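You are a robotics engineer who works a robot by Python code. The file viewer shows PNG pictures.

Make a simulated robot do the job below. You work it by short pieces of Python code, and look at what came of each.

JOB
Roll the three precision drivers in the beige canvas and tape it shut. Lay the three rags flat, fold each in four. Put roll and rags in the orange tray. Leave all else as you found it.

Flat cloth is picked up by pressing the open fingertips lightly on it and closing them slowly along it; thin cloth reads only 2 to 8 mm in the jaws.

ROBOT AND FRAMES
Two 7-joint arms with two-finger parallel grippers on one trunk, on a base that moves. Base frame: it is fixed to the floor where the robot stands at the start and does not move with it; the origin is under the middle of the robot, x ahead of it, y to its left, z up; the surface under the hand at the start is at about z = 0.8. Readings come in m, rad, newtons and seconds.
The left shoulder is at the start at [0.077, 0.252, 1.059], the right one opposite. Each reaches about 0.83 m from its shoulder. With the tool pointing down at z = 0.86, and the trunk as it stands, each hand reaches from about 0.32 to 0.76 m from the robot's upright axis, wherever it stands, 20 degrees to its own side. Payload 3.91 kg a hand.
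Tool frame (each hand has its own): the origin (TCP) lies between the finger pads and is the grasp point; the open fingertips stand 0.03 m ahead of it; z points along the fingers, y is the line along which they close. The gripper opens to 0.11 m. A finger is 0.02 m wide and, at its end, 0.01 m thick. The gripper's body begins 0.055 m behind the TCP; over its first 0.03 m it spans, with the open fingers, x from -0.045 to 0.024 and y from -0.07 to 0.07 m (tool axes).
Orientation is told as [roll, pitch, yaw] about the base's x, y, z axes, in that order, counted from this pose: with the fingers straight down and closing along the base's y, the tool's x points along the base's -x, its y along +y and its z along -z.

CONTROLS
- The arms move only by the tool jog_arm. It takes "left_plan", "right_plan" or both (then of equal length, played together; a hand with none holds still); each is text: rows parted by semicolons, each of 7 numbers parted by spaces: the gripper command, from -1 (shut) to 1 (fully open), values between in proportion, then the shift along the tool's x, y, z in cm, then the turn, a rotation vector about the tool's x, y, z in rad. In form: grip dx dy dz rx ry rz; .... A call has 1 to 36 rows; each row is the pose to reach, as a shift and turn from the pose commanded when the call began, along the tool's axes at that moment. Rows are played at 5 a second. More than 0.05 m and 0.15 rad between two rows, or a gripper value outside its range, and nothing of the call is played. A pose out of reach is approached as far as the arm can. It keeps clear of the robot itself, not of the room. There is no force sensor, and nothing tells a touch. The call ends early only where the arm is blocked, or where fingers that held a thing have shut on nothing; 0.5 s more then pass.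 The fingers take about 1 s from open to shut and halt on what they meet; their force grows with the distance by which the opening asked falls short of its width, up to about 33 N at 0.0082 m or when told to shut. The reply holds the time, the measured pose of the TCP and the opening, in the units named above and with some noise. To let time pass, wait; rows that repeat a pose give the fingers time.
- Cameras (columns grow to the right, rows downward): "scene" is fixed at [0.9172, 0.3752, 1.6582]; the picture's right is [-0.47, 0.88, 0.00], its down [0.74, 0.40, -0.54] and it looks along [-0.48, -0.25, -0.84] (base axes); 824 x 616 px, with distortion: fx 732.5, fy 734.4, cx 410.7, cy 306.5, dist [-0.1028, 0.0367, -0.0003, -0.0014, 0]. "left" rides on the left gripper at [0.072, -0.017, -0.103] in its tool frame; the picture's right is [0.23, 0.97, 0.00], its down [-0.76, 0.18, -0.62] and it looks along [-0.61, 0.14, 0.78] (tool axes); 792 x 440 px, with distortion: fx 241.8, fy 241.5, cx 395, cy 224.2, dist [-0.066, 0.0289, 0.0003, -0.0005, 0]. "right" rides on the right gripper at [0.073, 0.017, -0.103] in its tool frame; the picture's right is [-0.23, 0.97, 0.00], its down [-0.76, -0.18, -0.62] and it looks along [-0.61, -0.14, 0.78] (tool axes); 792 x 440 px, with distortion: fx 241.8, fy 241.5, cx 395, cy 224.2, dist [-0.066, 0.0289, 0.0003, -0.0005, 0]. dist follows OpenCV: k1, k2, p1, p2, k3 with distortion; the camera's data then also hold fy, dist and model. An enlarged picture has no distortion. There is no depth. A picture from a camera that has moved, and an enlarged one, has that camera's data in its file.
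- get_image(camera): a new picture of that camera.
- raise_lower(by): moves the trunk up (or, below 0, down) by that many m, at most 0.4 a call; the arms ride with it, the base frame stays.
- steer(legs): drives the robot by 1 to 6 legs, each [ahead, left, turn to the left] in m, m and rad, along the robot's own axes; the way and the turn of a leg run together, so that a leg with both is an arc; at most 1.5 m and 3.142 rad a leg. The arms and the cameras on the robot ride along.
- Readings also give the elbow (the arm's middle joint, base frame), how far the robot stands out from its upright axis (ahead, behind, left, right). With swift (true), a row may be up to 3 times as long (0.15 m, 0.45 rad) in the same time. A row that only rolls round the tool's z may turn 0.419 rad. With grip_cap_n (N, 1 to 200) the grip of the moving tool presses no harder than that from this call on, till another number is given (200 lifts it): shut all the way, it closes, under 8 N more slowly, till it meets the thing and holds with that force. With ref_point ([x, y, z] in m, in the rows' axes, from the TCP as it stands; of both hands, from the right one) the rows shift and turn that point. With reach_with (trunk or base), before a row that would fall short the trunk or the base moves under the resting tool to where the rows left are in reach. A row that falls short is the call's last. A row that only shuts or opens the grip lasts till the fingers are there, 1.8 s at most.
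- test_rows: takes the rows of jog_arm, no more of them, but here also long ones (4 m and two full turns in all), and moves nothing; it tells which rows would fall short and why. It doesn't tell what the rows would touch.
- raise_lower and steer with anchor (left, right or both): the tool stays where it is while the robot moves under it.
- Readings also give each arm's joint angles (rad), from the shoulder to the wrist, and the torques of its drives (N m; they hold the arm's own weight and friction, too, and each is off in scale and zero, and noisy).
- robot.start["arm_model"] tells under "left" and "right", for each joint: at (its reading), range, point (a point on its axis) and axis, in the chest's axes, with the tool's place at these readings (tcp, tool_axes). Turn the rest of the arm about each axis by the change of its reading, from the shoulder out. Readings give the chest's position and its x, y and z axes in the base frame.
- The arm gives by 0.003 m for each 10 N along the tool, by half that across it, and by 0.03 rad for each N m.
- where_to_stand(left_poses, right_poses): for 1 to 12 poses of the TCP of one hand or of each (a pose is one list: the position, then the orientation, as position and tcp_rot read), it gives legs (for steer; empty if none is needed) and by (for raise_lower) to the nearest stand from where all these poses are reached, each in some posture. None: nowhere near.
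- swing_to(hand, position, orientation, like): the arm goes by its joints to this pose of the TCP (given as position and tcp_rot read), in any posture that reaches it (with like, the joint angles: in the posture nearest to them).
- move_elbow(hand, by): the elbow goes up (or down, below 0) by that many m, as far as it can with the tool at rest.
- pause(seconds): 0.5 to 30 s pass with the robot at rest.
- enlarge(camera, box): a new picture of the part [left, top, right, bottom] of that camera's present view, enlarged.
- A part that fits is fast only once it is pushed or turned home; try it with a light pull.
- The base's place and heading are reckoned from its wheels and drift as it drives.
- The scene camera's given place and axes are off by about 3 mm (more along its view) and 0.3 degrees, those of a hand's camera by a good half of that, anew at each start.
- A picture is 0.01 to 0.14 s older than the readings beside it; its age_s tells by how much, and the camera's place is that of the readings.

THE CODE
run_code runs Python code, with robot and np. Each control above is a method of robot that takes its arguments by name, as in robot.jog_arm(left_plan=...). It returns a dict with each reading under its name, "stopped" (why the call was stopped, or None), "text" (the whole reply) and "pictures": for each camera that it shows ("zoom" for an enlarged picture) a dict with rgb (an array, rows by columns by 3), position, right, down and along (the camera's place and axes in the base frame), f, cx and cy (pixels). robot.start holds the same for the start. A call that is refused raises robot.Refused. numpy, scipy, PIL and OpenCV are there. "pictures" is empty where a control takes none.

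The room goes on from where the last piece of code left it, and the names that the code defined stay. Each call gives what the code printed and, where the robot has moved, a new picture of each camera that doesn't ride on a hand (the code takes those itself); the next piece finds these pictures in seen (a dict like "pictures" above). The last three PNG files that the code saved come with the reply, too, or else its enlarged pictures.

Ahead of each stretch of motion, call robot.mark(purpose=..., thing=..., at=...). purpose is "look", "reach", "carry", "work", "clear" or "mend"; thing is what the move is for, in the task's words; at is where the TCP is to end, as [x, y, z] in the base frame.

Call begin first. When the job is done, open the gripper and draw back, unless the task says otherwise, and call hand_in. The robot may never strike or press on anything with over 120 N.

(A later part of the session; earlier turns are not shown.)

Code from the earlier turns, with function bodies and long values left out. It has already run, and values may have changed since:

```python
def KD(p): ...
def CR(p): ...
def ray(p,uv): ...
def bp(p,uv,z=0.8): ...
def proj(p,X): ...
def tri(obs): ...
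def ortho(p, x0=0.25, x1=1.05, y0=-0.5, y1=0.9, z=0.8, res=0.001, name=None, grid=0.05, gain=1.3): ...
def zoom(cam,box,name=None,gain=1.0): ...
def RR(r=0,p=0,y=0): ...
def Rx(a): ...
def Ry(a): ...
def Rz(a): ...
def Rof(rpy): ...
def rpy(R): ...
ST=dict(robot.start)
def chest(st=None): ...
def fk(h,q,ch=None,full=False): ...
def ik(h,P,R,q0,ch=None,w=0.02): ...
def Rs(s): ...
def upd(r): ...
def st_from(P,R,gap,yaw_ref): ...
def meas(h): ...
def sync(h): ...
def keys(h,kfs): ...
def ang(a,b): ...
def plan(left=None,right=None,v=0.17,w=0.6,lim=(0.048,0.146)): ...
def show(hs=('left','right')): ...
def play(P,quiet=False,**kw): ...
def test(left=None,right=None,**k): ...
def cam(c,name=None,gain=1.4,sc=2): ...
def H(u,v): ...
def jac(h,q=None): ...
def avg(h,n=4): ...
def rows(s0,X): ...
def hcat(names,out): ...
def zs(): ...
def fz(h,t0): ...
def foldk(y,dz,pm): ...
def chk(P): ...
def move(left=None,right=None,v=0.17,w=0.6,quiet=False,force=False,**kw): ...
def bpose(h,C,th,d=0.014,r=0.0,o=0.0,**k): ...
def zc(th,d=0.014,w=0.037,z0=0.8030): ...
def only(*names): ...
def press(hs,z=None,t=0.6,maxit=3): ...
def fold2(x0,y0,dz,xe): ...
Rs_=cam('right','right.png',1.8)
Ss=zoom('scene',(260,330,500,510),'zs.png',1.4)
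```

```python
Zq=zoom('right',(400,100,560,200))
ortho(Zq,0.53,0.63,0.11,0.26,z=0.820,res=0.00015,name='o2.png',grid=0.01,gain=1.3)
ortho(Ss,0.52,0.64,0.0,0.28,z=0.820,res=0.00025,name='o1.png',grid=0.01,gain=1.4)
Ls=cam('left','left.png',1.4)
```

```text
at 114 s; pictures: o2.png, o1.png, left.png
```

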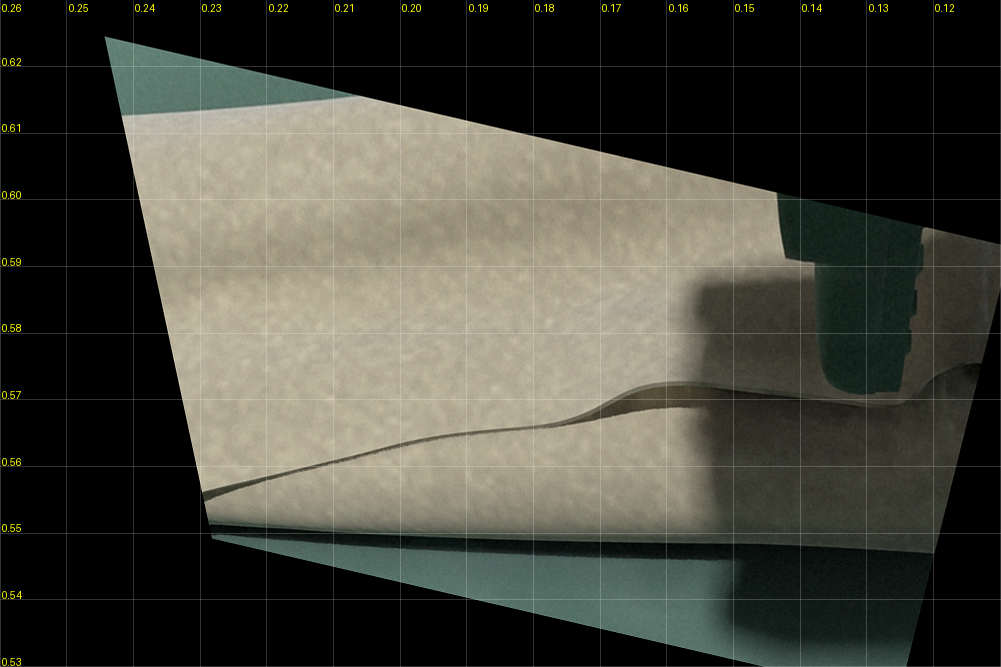

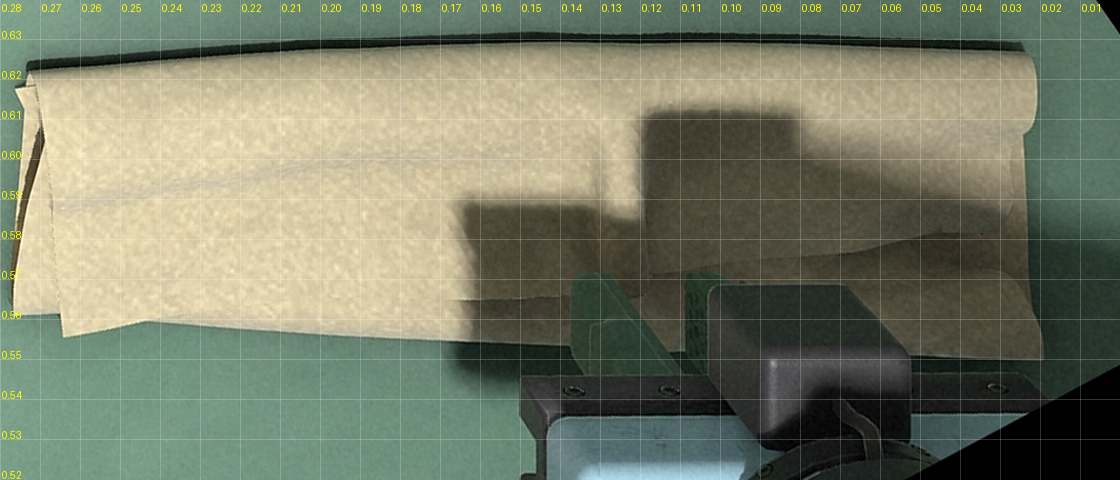

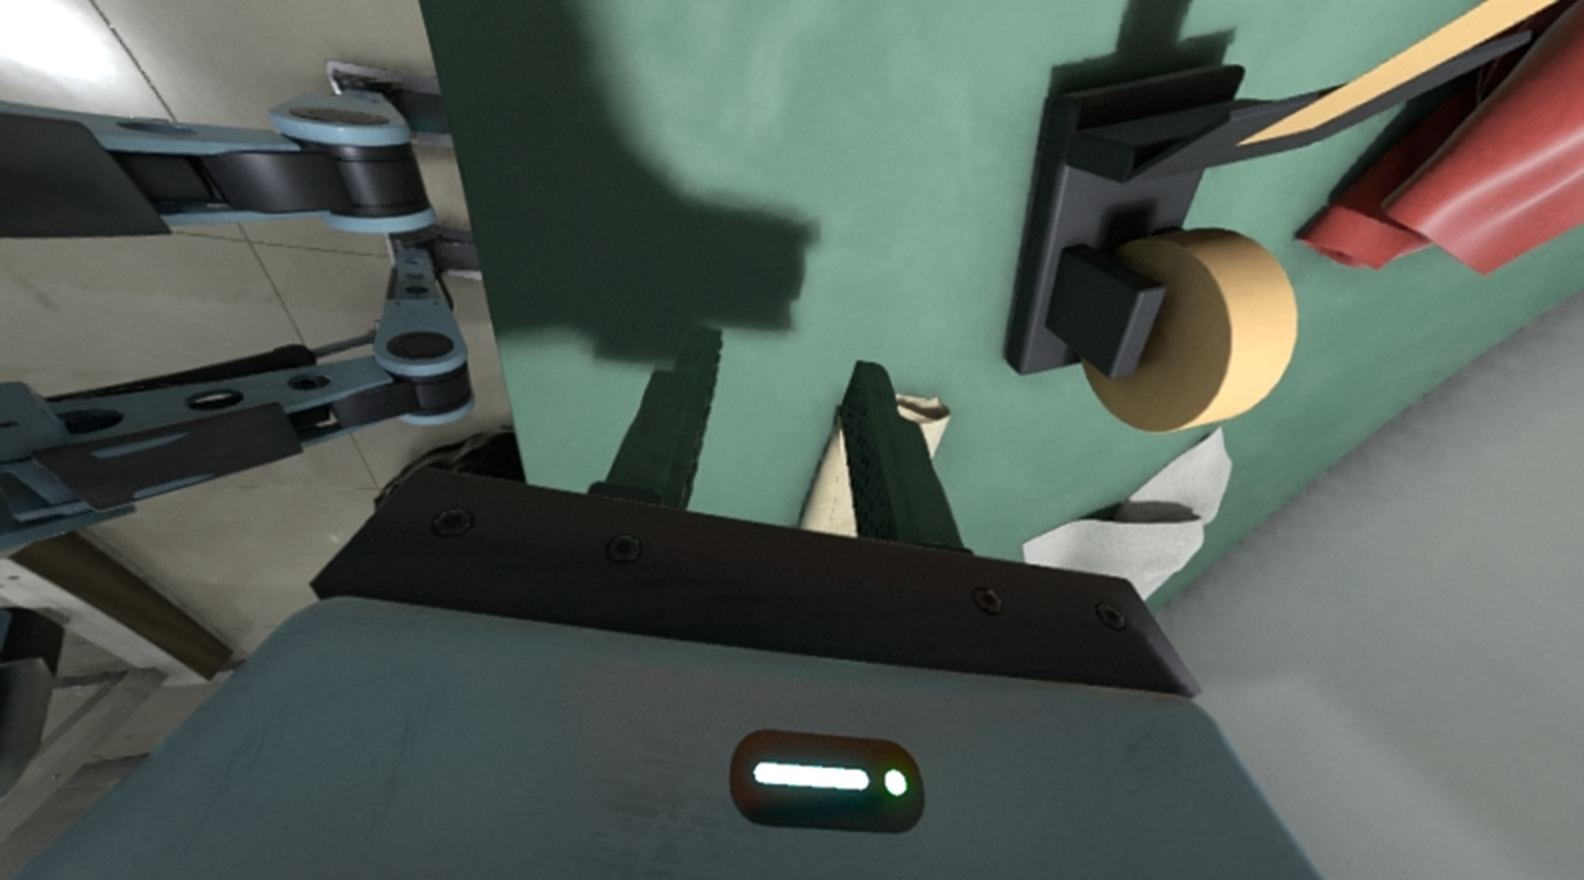

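```python
move(right=[dict(tip=[0.556,0.160,0.830],g=0,t=0.6),dict(tip=[0.554,0.166,0.8168],t=0.6),dict(tip=[0.572,0.166,0.8172],t=0.8),dict(tip=[0.586,0.166,0.8225],t=0.6)])
Rs_=cam('right','right.png',1.8);Ss=zoom('scene',(260,330,500,510),'zs.png',1.4)
```

```text
rows 13 t 116.7
right meas [ 0.5854  0.1665  0.8528  0.     -0.0573  0.      0.    ] 
   err mm [-0.6  0.5  0.3] deg [ 0.  -0.1 -0. ] q [2.271, 0.075, -1.803, 1.382, -1.396, 1.381, -1.866] tau [19.08, 0.91, 7.86, -2.14, 0.17, 0.12, -0.11]
at 117 s; pictures: scene, right.png, zs.png
```

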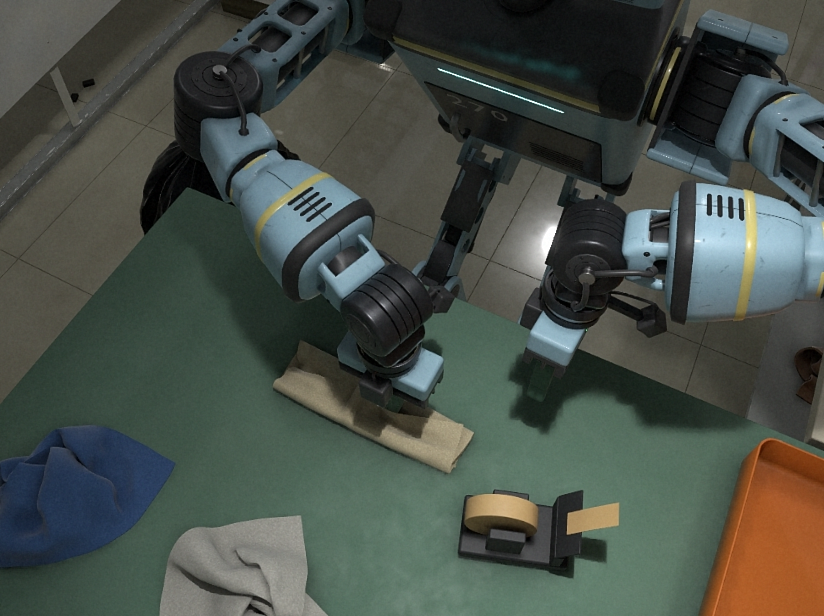

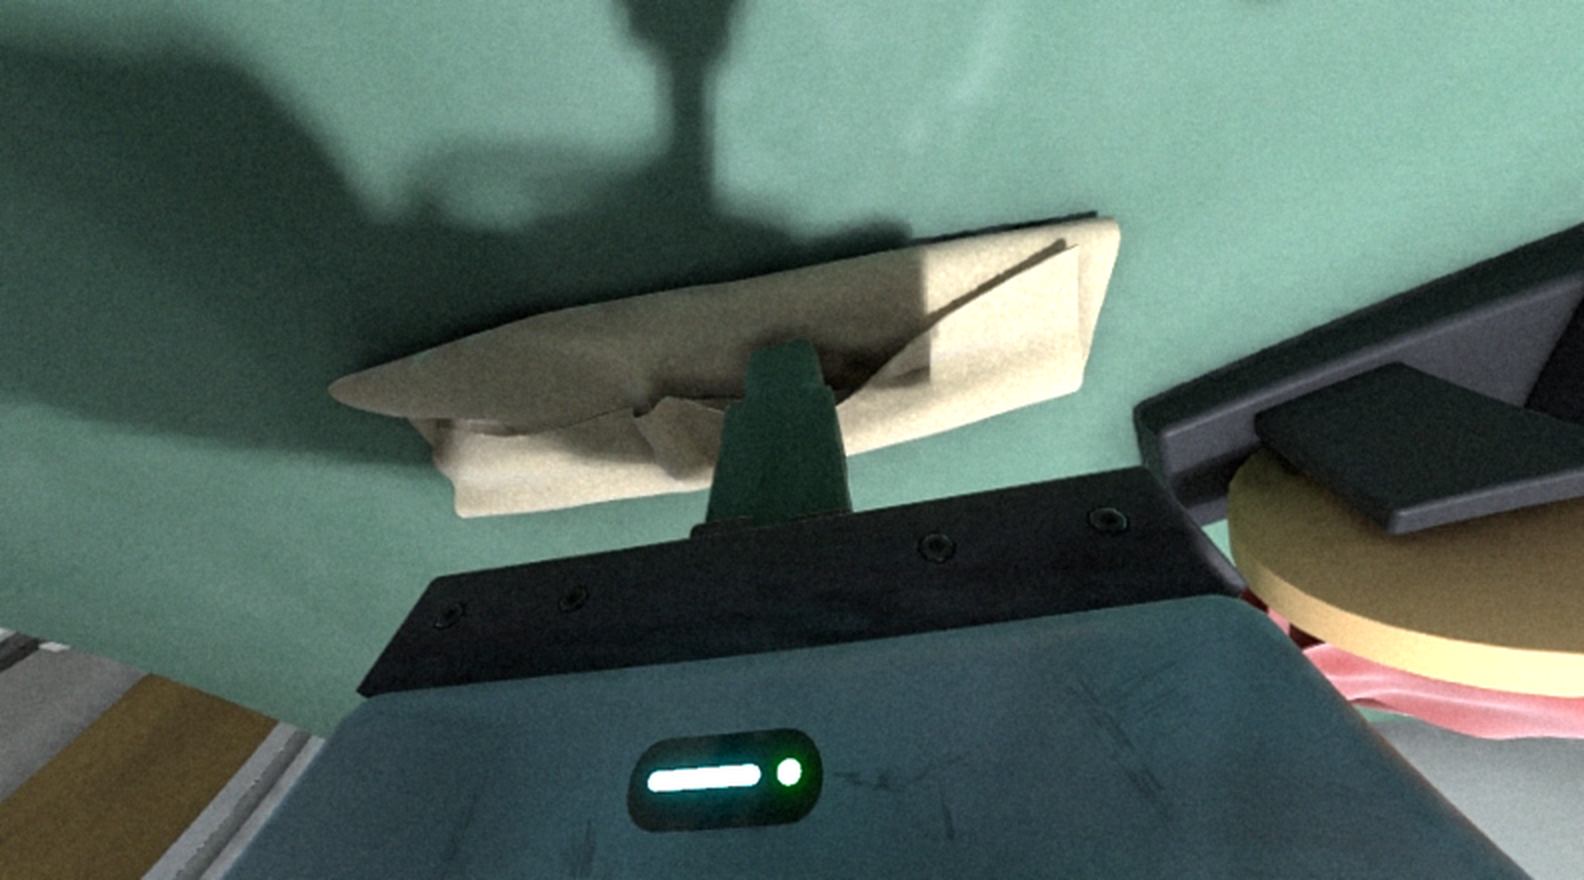

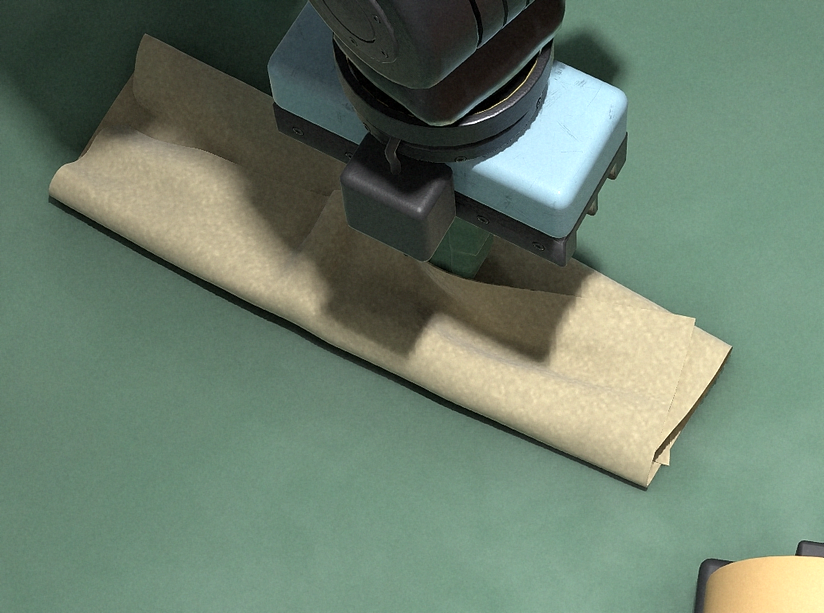

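```python
move(right=[dict(tip=[0.628,0.155,0.8215],t=1.0),dict(tip=[0.648,0.148,0.811],t=0.6),dict(tip=[0.662,0.145,0.805],t=0.4),dict(tip=[0.695,0.14,0.804],t=0.8),dict(tip=[0.69,0.125,0.84],t=0.6)])
Rs_=cam('right','right.png',1.6);Ss=zoom('scene',(230,320,510,530),'zs.png',1.4)
```

```text
rows 17 t 120.7
right meas [ 0.6901  0.1247  0.871   0.     -0.0573  0.      0.    ] 
   err mm [ 0.1 -0.3  1. ] deg [ 0.  -0.1 -0. ] q [2.229, 0.0, -1.766, 0.883, -1.375, 1.48, -2.274] tau [20.71, -0.18, 6.18, -2.49, 0.24, 0.15, -0.15]
at 121 s; pictures: scene, right.png, zs.png
```

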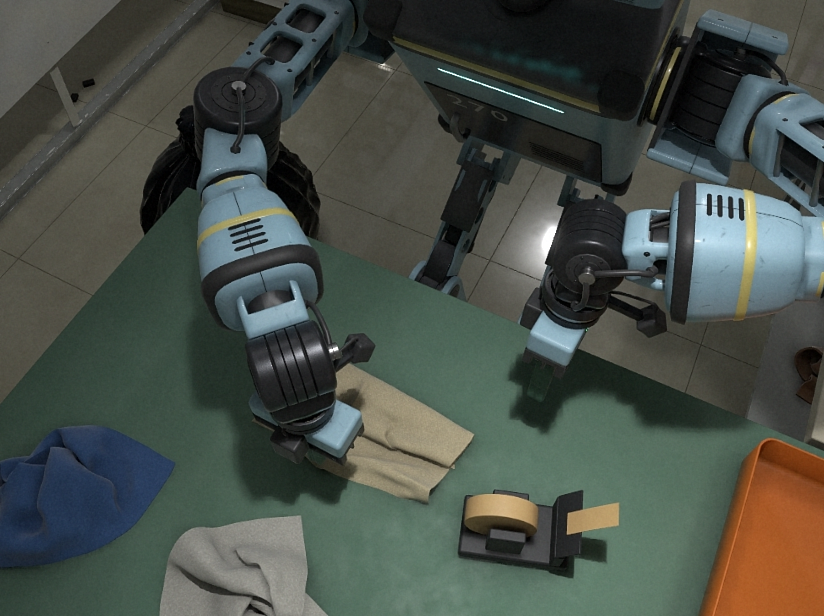

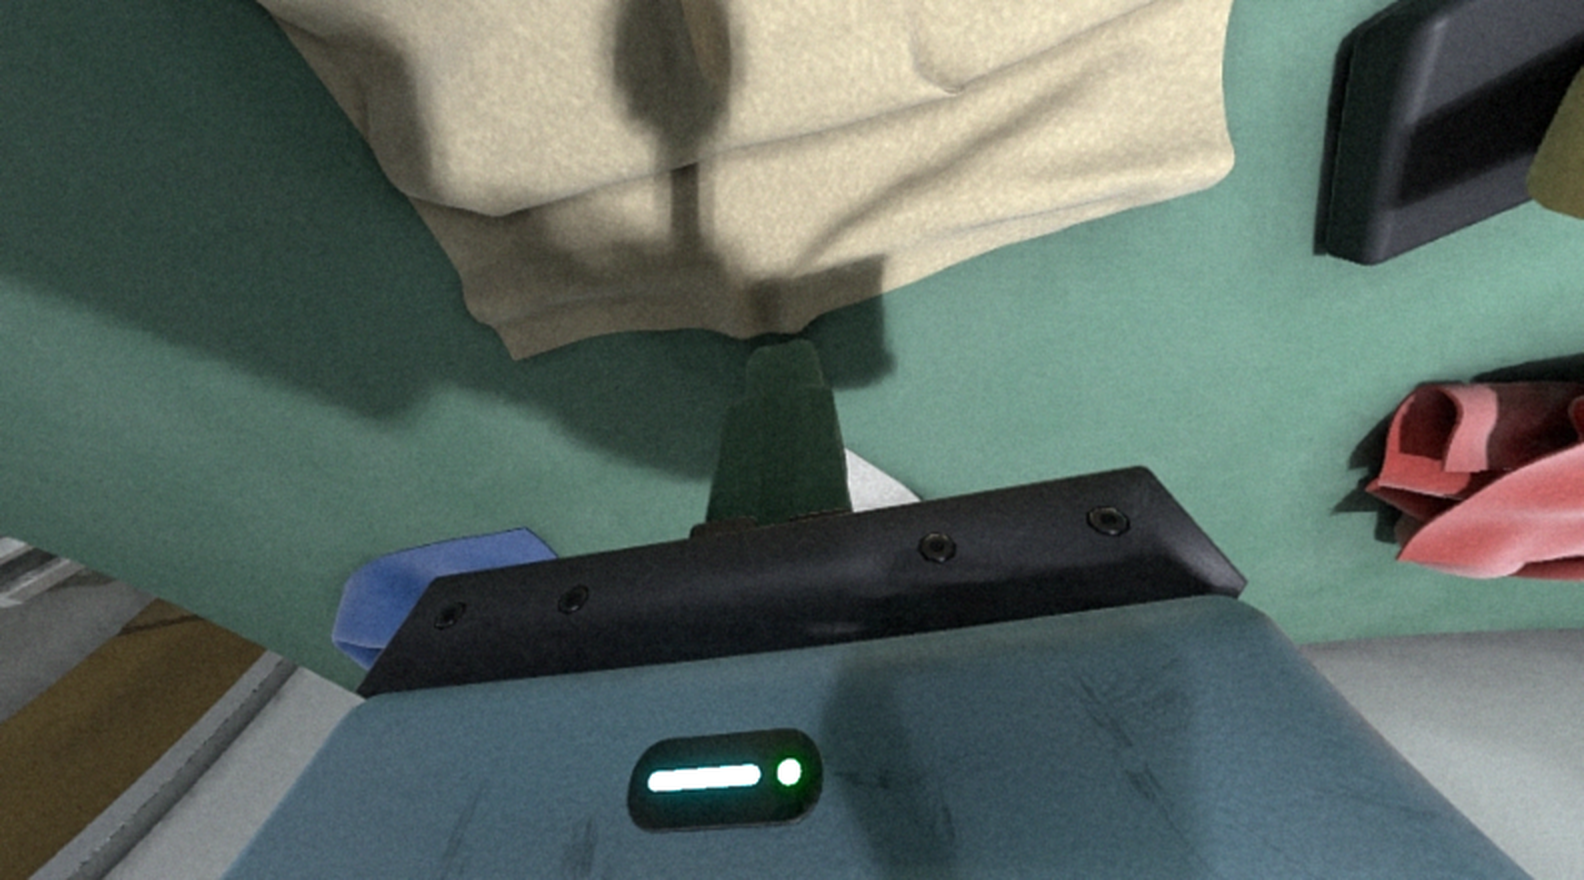

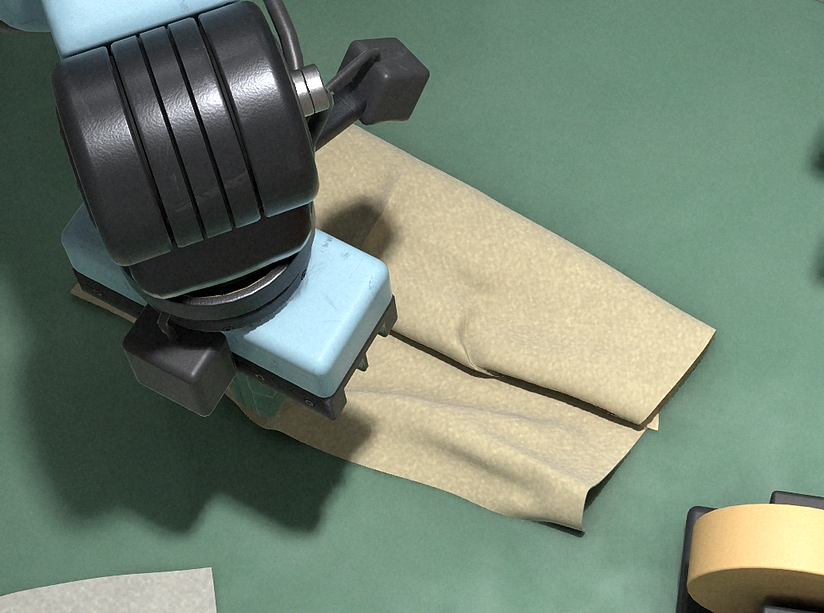

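```python
robot.mark(purpose='reach',thing='far edge of the beige canvas',at=[0.685,0.055,0.83])
Lk=[dict(tip=[0.58,0.255,0.885],pitch=-5,yaw=-45,g=0.034),dict(tip=[0.664,0.225,0.835],pitch=0,roll=0,yaw=0,g=0.032)]
Rk=[dict(tip=[0.686,0.075,0.84],g=0.025),dict(tip=[0.682,0.055,0.83],yaw=0,g=0.032)]
move(Lk,Rk)
Ls=cam('left','left.png');Rs_=cam('right','right.png')
ortho(Ls,0.56,0.74,0.12,0.32,z=0.7995,res=0.0003,name='o1.png',grid=0.02,gain=1.3);ortho(Rs_,0.56,0.74,-0.02,0.18,z=0.801,res=0.0003,name='o2.png',grid=0.02,gain=1.3);hcat(['o1.png','o2.png'],'o3.png');only('left.png','right.png')
```

```text
rows 14 t 124.1
left meas [ 0.6638  0.2253  0.8646  0.0573 -0.1146  0.      0.0341] 
   err mm [-0.2  0.3 -0.4] deg [ 0.1 -0.1 -0. ] q [2.386, 0.26, -2.002, 1.274, 1.915, -1.302, 0.913] tau [14.69, 1.02, 8.43, -2.14, 0.01, 0.15, 0.04]
right meas [ 0.6816  0.0553  0.8595  0.     -0.1146  0.      0.03  ] 
   err mm [-0.4  0.3 -0.5] deg [ 0.  -0.1 -0. ] q [2.253, 0.222, -1.812, 1.14, -1.377, 1.424, -2.25] tau [20.57, -0.23, 7.07, -2.49, 0.1, 0.01, -0.12]
at 124 s; pictures: scene, o3.png, v_left.png, v_right.png
```

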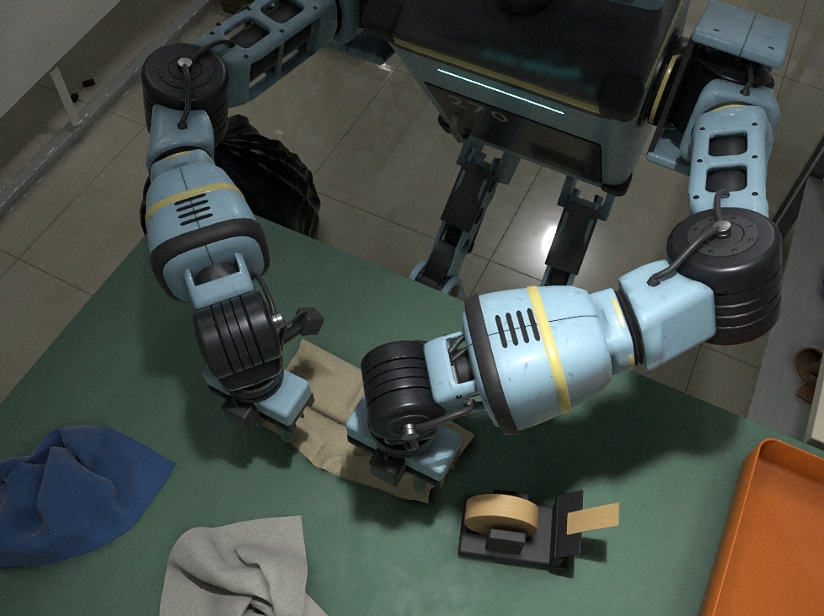

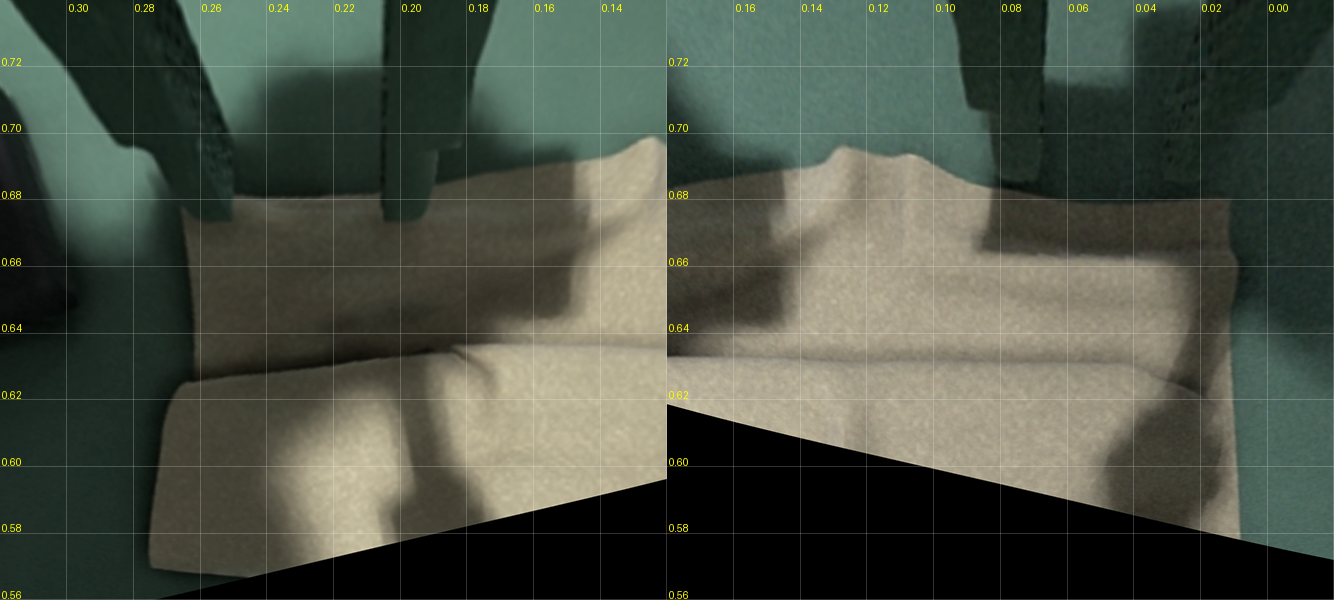

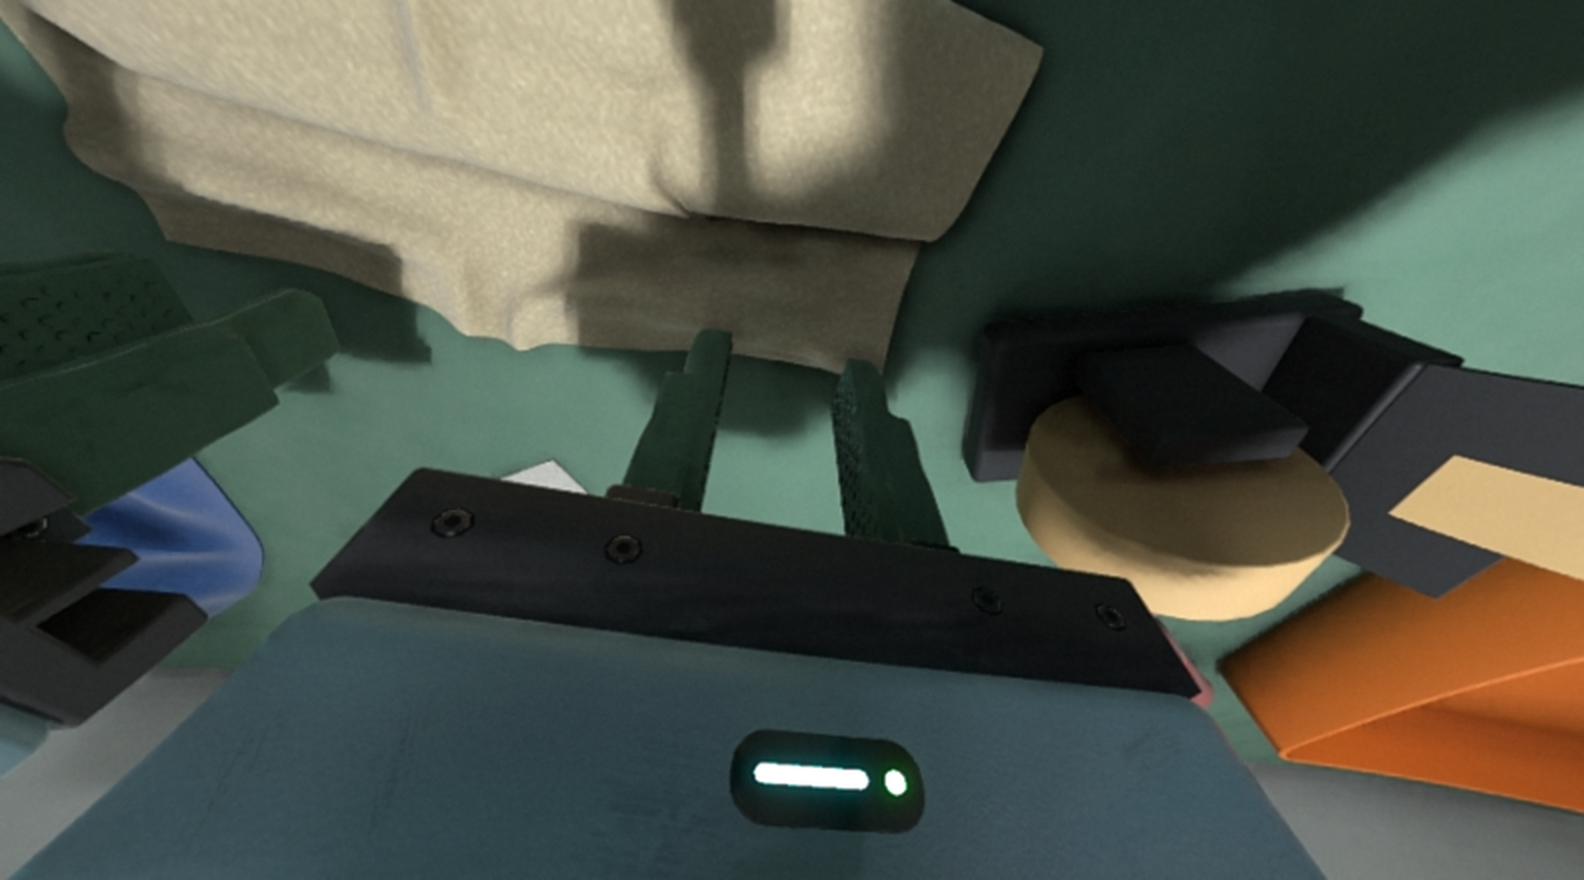

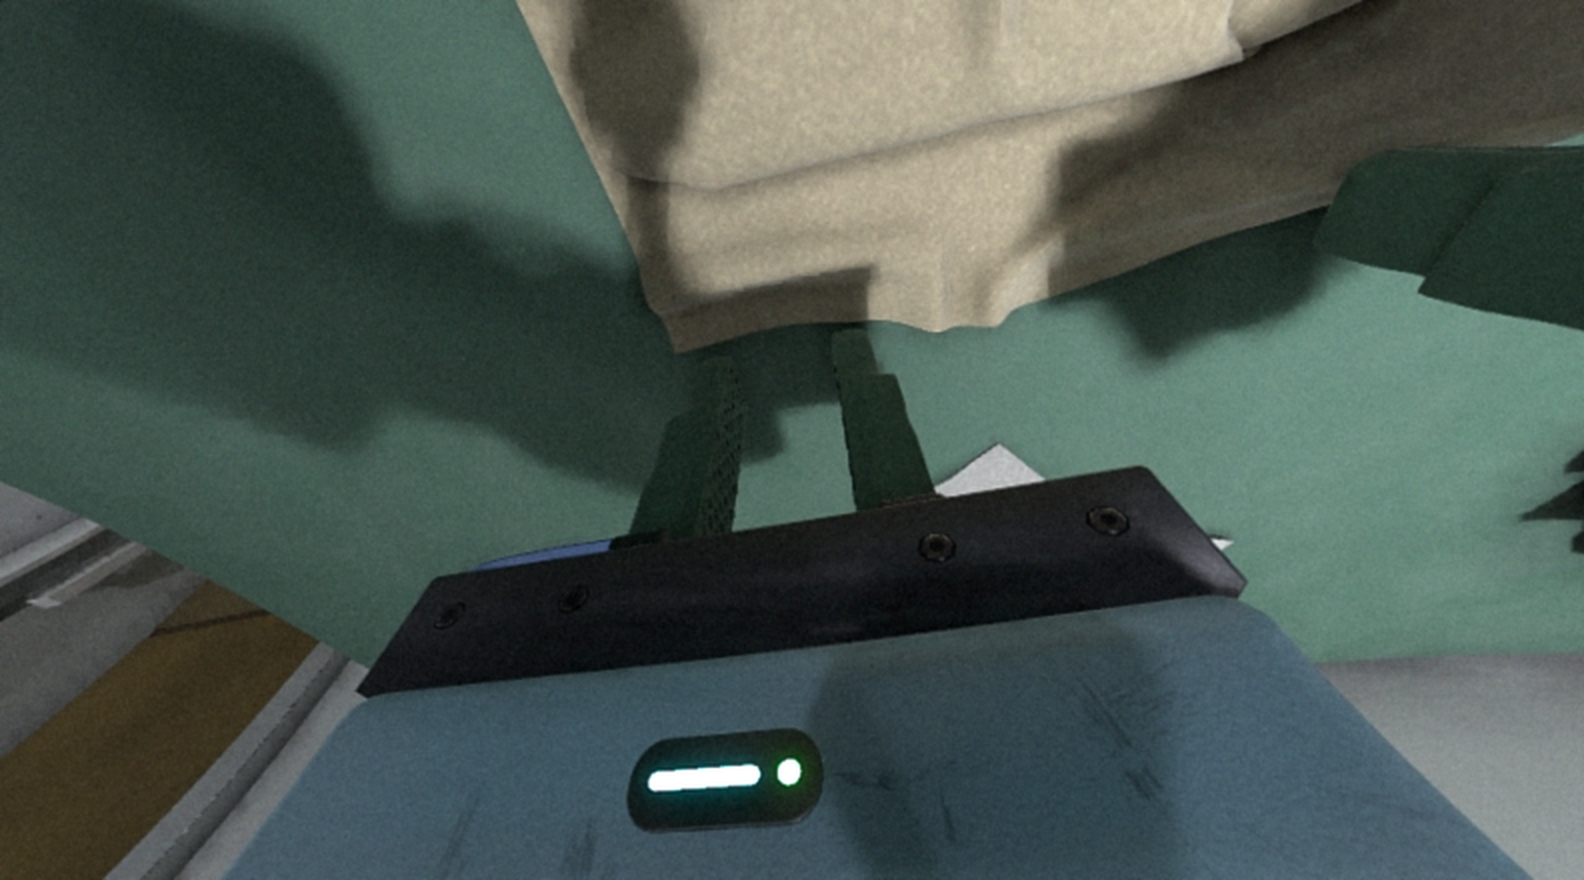

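```python
move([dict(tip=[0.669,0.226,0.812],t=0.6)],[dict(tip=[0.670,0.046,0.812],t=0.6)],quiet=True)
press(['left','right'],{'left':0.826,'right':0.828},t=0.4)
robot.mark(purpose='mend',thing='beige canvas',at=[0.73,0.055,0.845])
move([dict(dy=-0.007,g=0.013,t=1.0),dict(dy=-0.003,g=0,t=0.4)],[dict(dy=0.007,g=0.013,t=1.0),dict(dy=0.003,g=0,t=0.4)])
assert min(ST['left_finger_gap'],ST['right_finger_gap'])>0.001
move([dict(tip=[0.676,0.215,0.810],pitch=-3,t=0.6),dict(tip=[0.732,0.211,0.812],pitch=-15,t=1.4)],[dict(tip=[0.677,0.055,0.812],pitch=-3,t=0.6),dict(tip=[0.732,0.050,0.814],pitch=-15,t=1.4)])
Ls=cam('left','left.png');Rs_=cam('right','right.png')
ortho(Ls,0.58,0.78,0.0,0.30,z=0.808,res=0.0004,name='o1.png',grid=0.02,gain=1.3);ortho(Rs_,0.58,0.78,-0.02,0.28,z=0.81,res=0.0004,name='o2.png',grid=0.02,gain=1.3);hcat(['o1.png','o2.png'],'o3.png');only('left.png','right.png')
```

```text
{'left': (np.float64(0.826), np.float64(1.7), np.float64(3.2)), 'right': (np.float64(0.828), np.float64(1.9), np.float64(3.3))}
rows 7 t 128.5
left meas [ 0.6691  0.2165  0.8277 -0.0002  0.1146  0.1146  0.006 ] 
   err mm [0.1 0.5 1.7] deg [-0.   0.1  0.1] q [2.316, 0.216, -2.026, 1.211, 1.897, -1.257, 0.902] tau [12.78, -0.15, 6.84, -1.81, 0.12, 0.14, 0.08]
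right meas [ 0.6694  0.056   0.8301 -0.0002 -0.1146 -0.1146  0.0019] 
   err mm [-0.6  0.   2.1] deg [-0.  -0.1 -0.1] q [2.211, 0.243, -1.827, 1.206, -1.417, 1.374, -2.199] tau [18.54, -0.53, 6.1, -1.47, 0.31, -0.07, -0.07]
rows 10 t 131.0
left meas [  0.7244   0.2114   0.8408   0.0851 -14.8971  -0.1107   0.006 ] 
   err mm [ 0.2  0.4 -0.2] deg [ 0.1  0.1 -0.1] q [2.344, 0.18, -2.066, 1.168, 1.73, -1.086, 0.96] tau [15.11, 1.07, 8.24, -2.44, -0.06, 0.15, 0.02]
right meas [  0.7238   0.0499   0.8428   0.1424 -14.8972  -0.1107   0.0019] 
   err mm [-0.4 -0.1 -0.2] deg [ 0.1  0.1 -0.1] q [2.251, 0.239, -1.88, 1.187, -1.576, 1.197, -2.168] tau [21.26, 0.38, 7.58, -2.28, -0.14, -0.08, -0.06]
at 131 s; pictures: scene, o3.png, v_left.png, v_right.png
```

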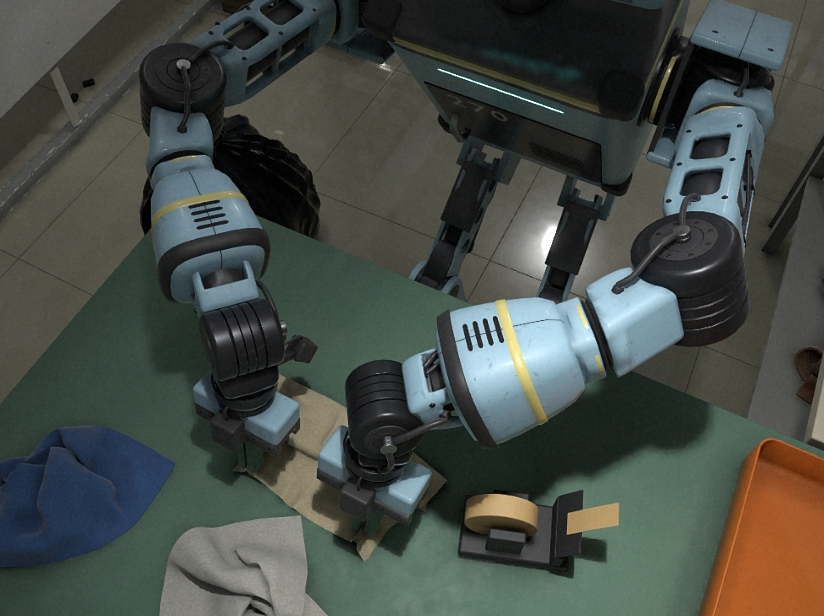

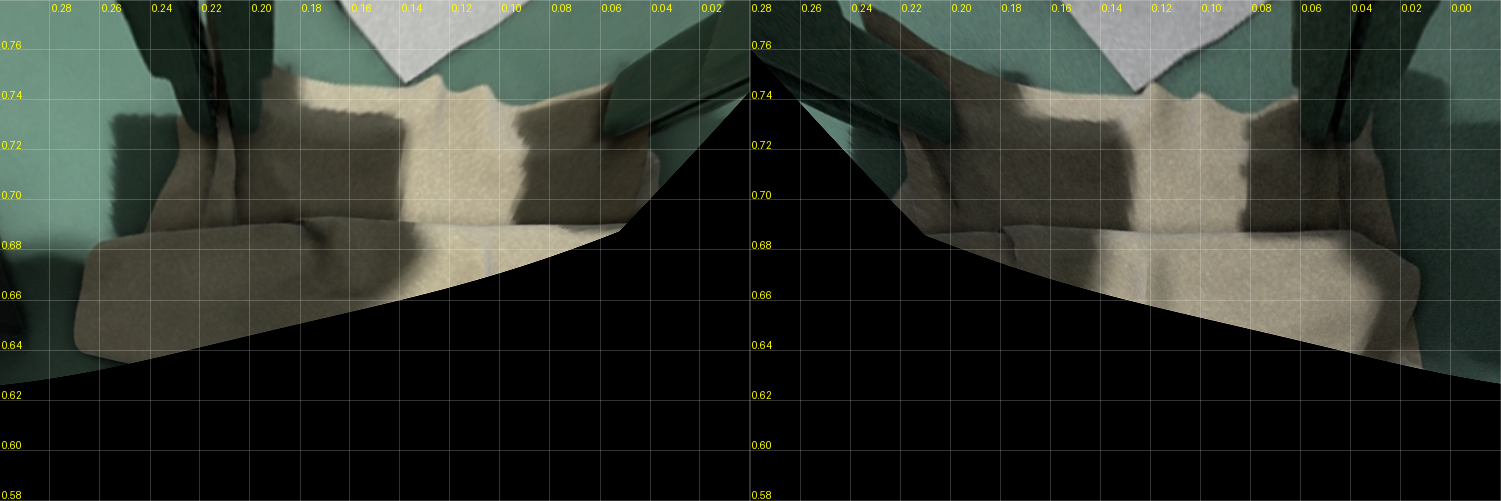

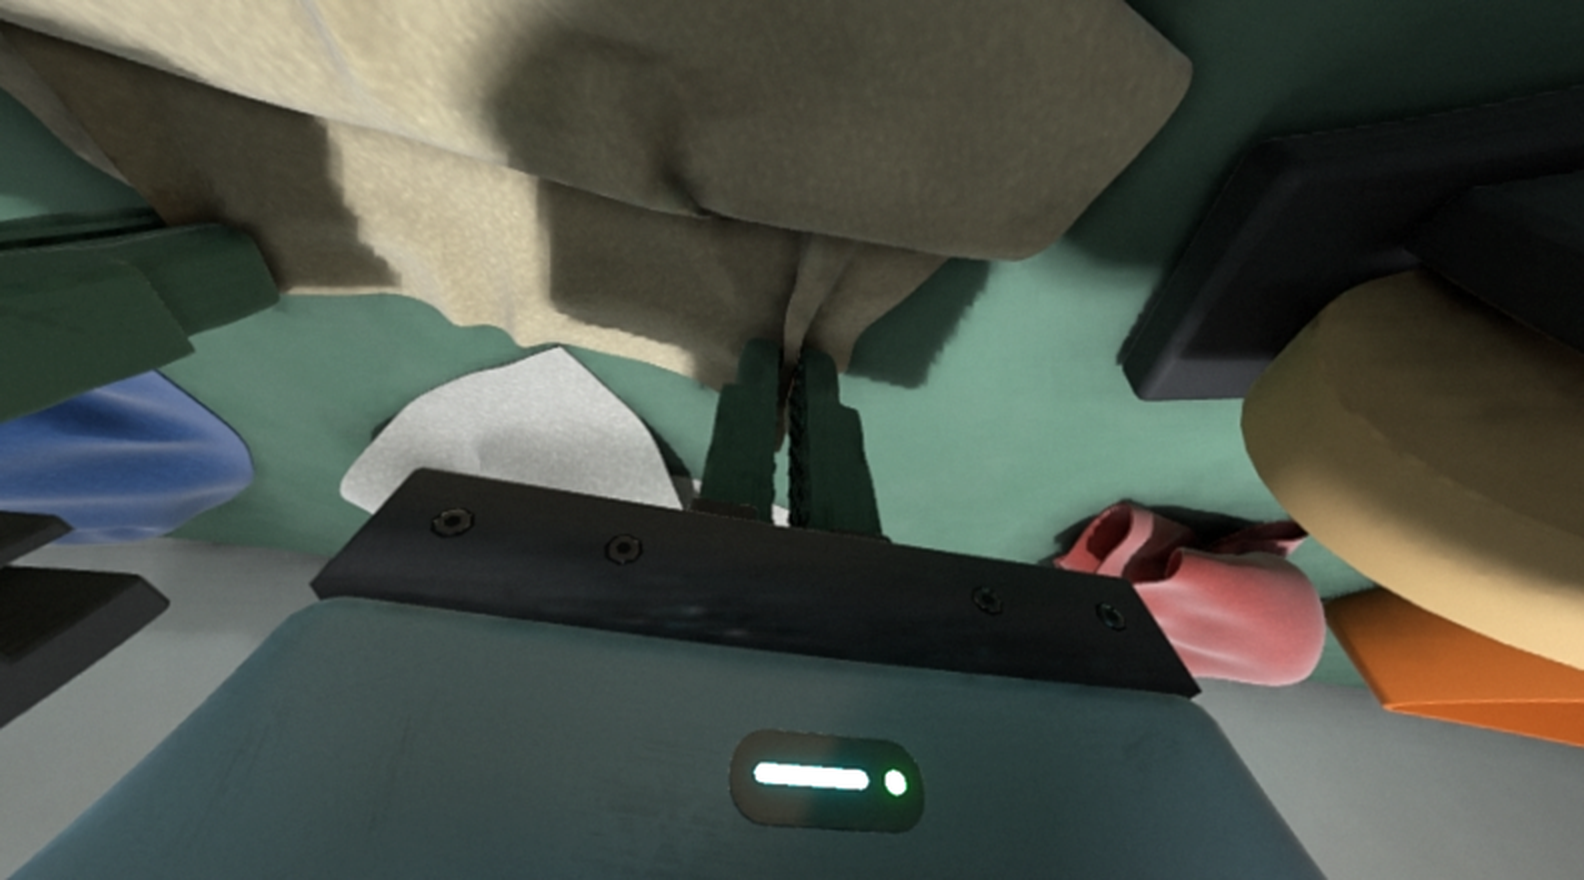

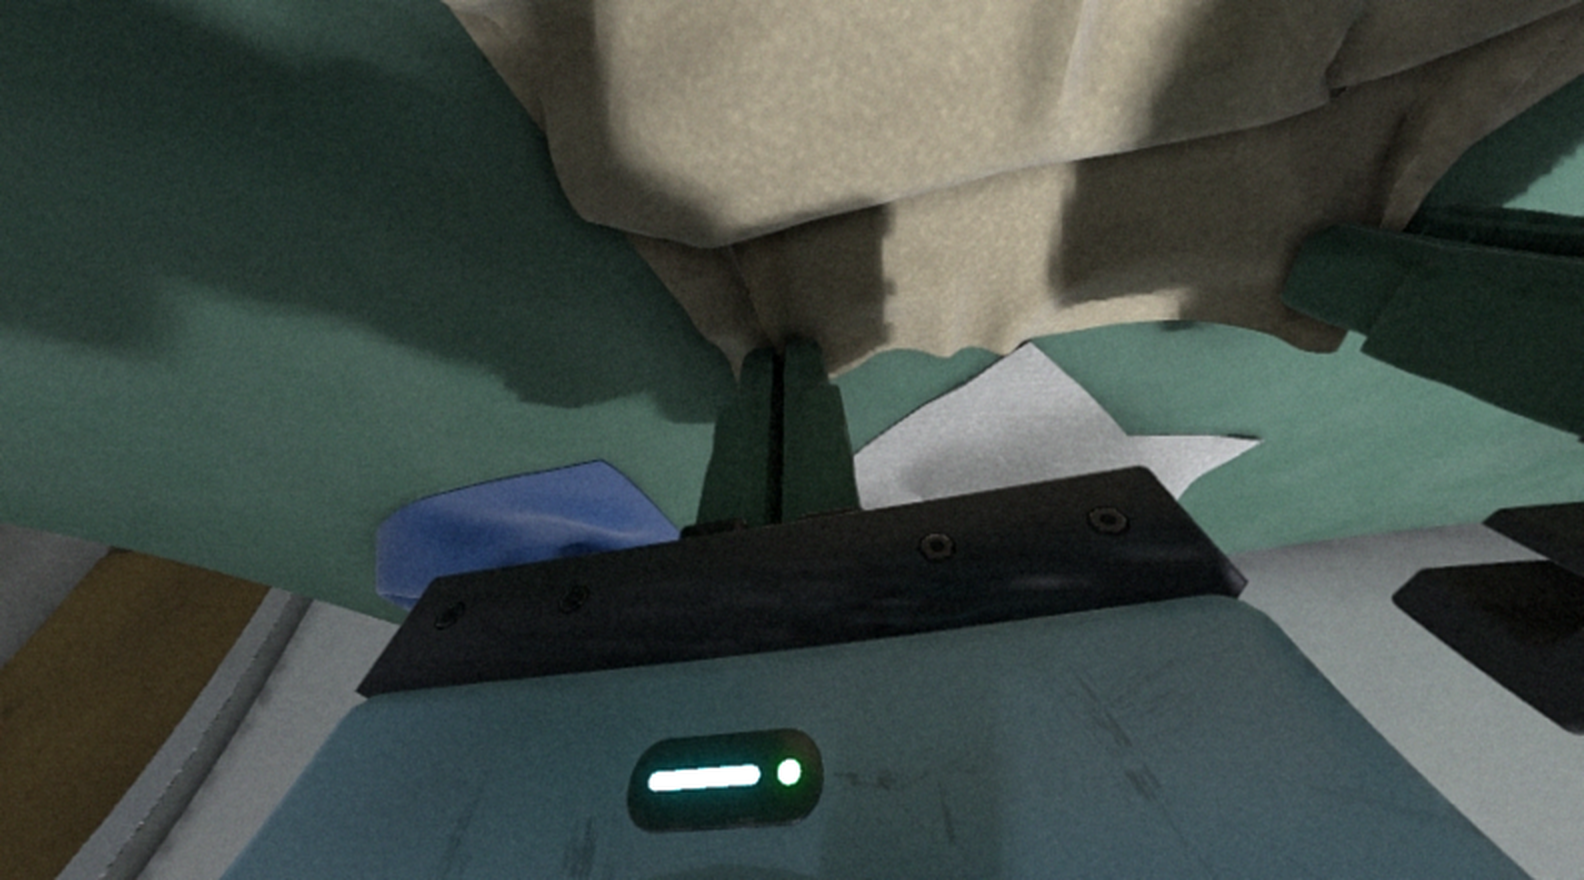

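```python
def pk(y,dz,D,t): return dict(tip=[0.694-D,y,0.841+D+dz],t=t)
Lk=[dict(tip=[0.718,0.211,0.830],pitch=-10,t=0.6),pk(0.211,-0.002,0.003,0.6),pk(0.211,-0.002,0.07,2.0)]
Rk=[dict(tip=[0.718,0.050,0.832],pitch=-10,t=0.6),pk(0.050,0,0.003,0.6),pk(0.050,0,0.07,2.0)]
move(Lk,Rk)
Ls=cam('left','left.png');Rs_=cam('right','right.png')
```

```text
rows 16 t 134.5
left meas [ 0.6191  0.2109  0.9389 -0.0951 -9.7978  0.1129  0.006 ] 
   err mm [ 0.3 -0.1  0.4] deg [-0.1  0.2  0.1] q [2.595, 0.339, -1.993, 1.609, 1.845, -1.248, 1.166] tau [12.44, 0.18, 8.81, -3.02, -0.03, 0.06, 0.02]
right meas [  0.6184   0.0505   0.9409   0.1991 -10.0847  -0.1692   0.0019] 
   err mm [-0.4  0.5  0.4] deg [ 0.2 -0.1 -0.2] q [2.449, 0.403, -1.784, 1.627, -1.452, 1.405, -1.937] tau [18.03, -0.4, 8.06, -3.12, 0.03, 0.09, -0.11]
at 135 s; pictures: scene, left.png, right.png
```

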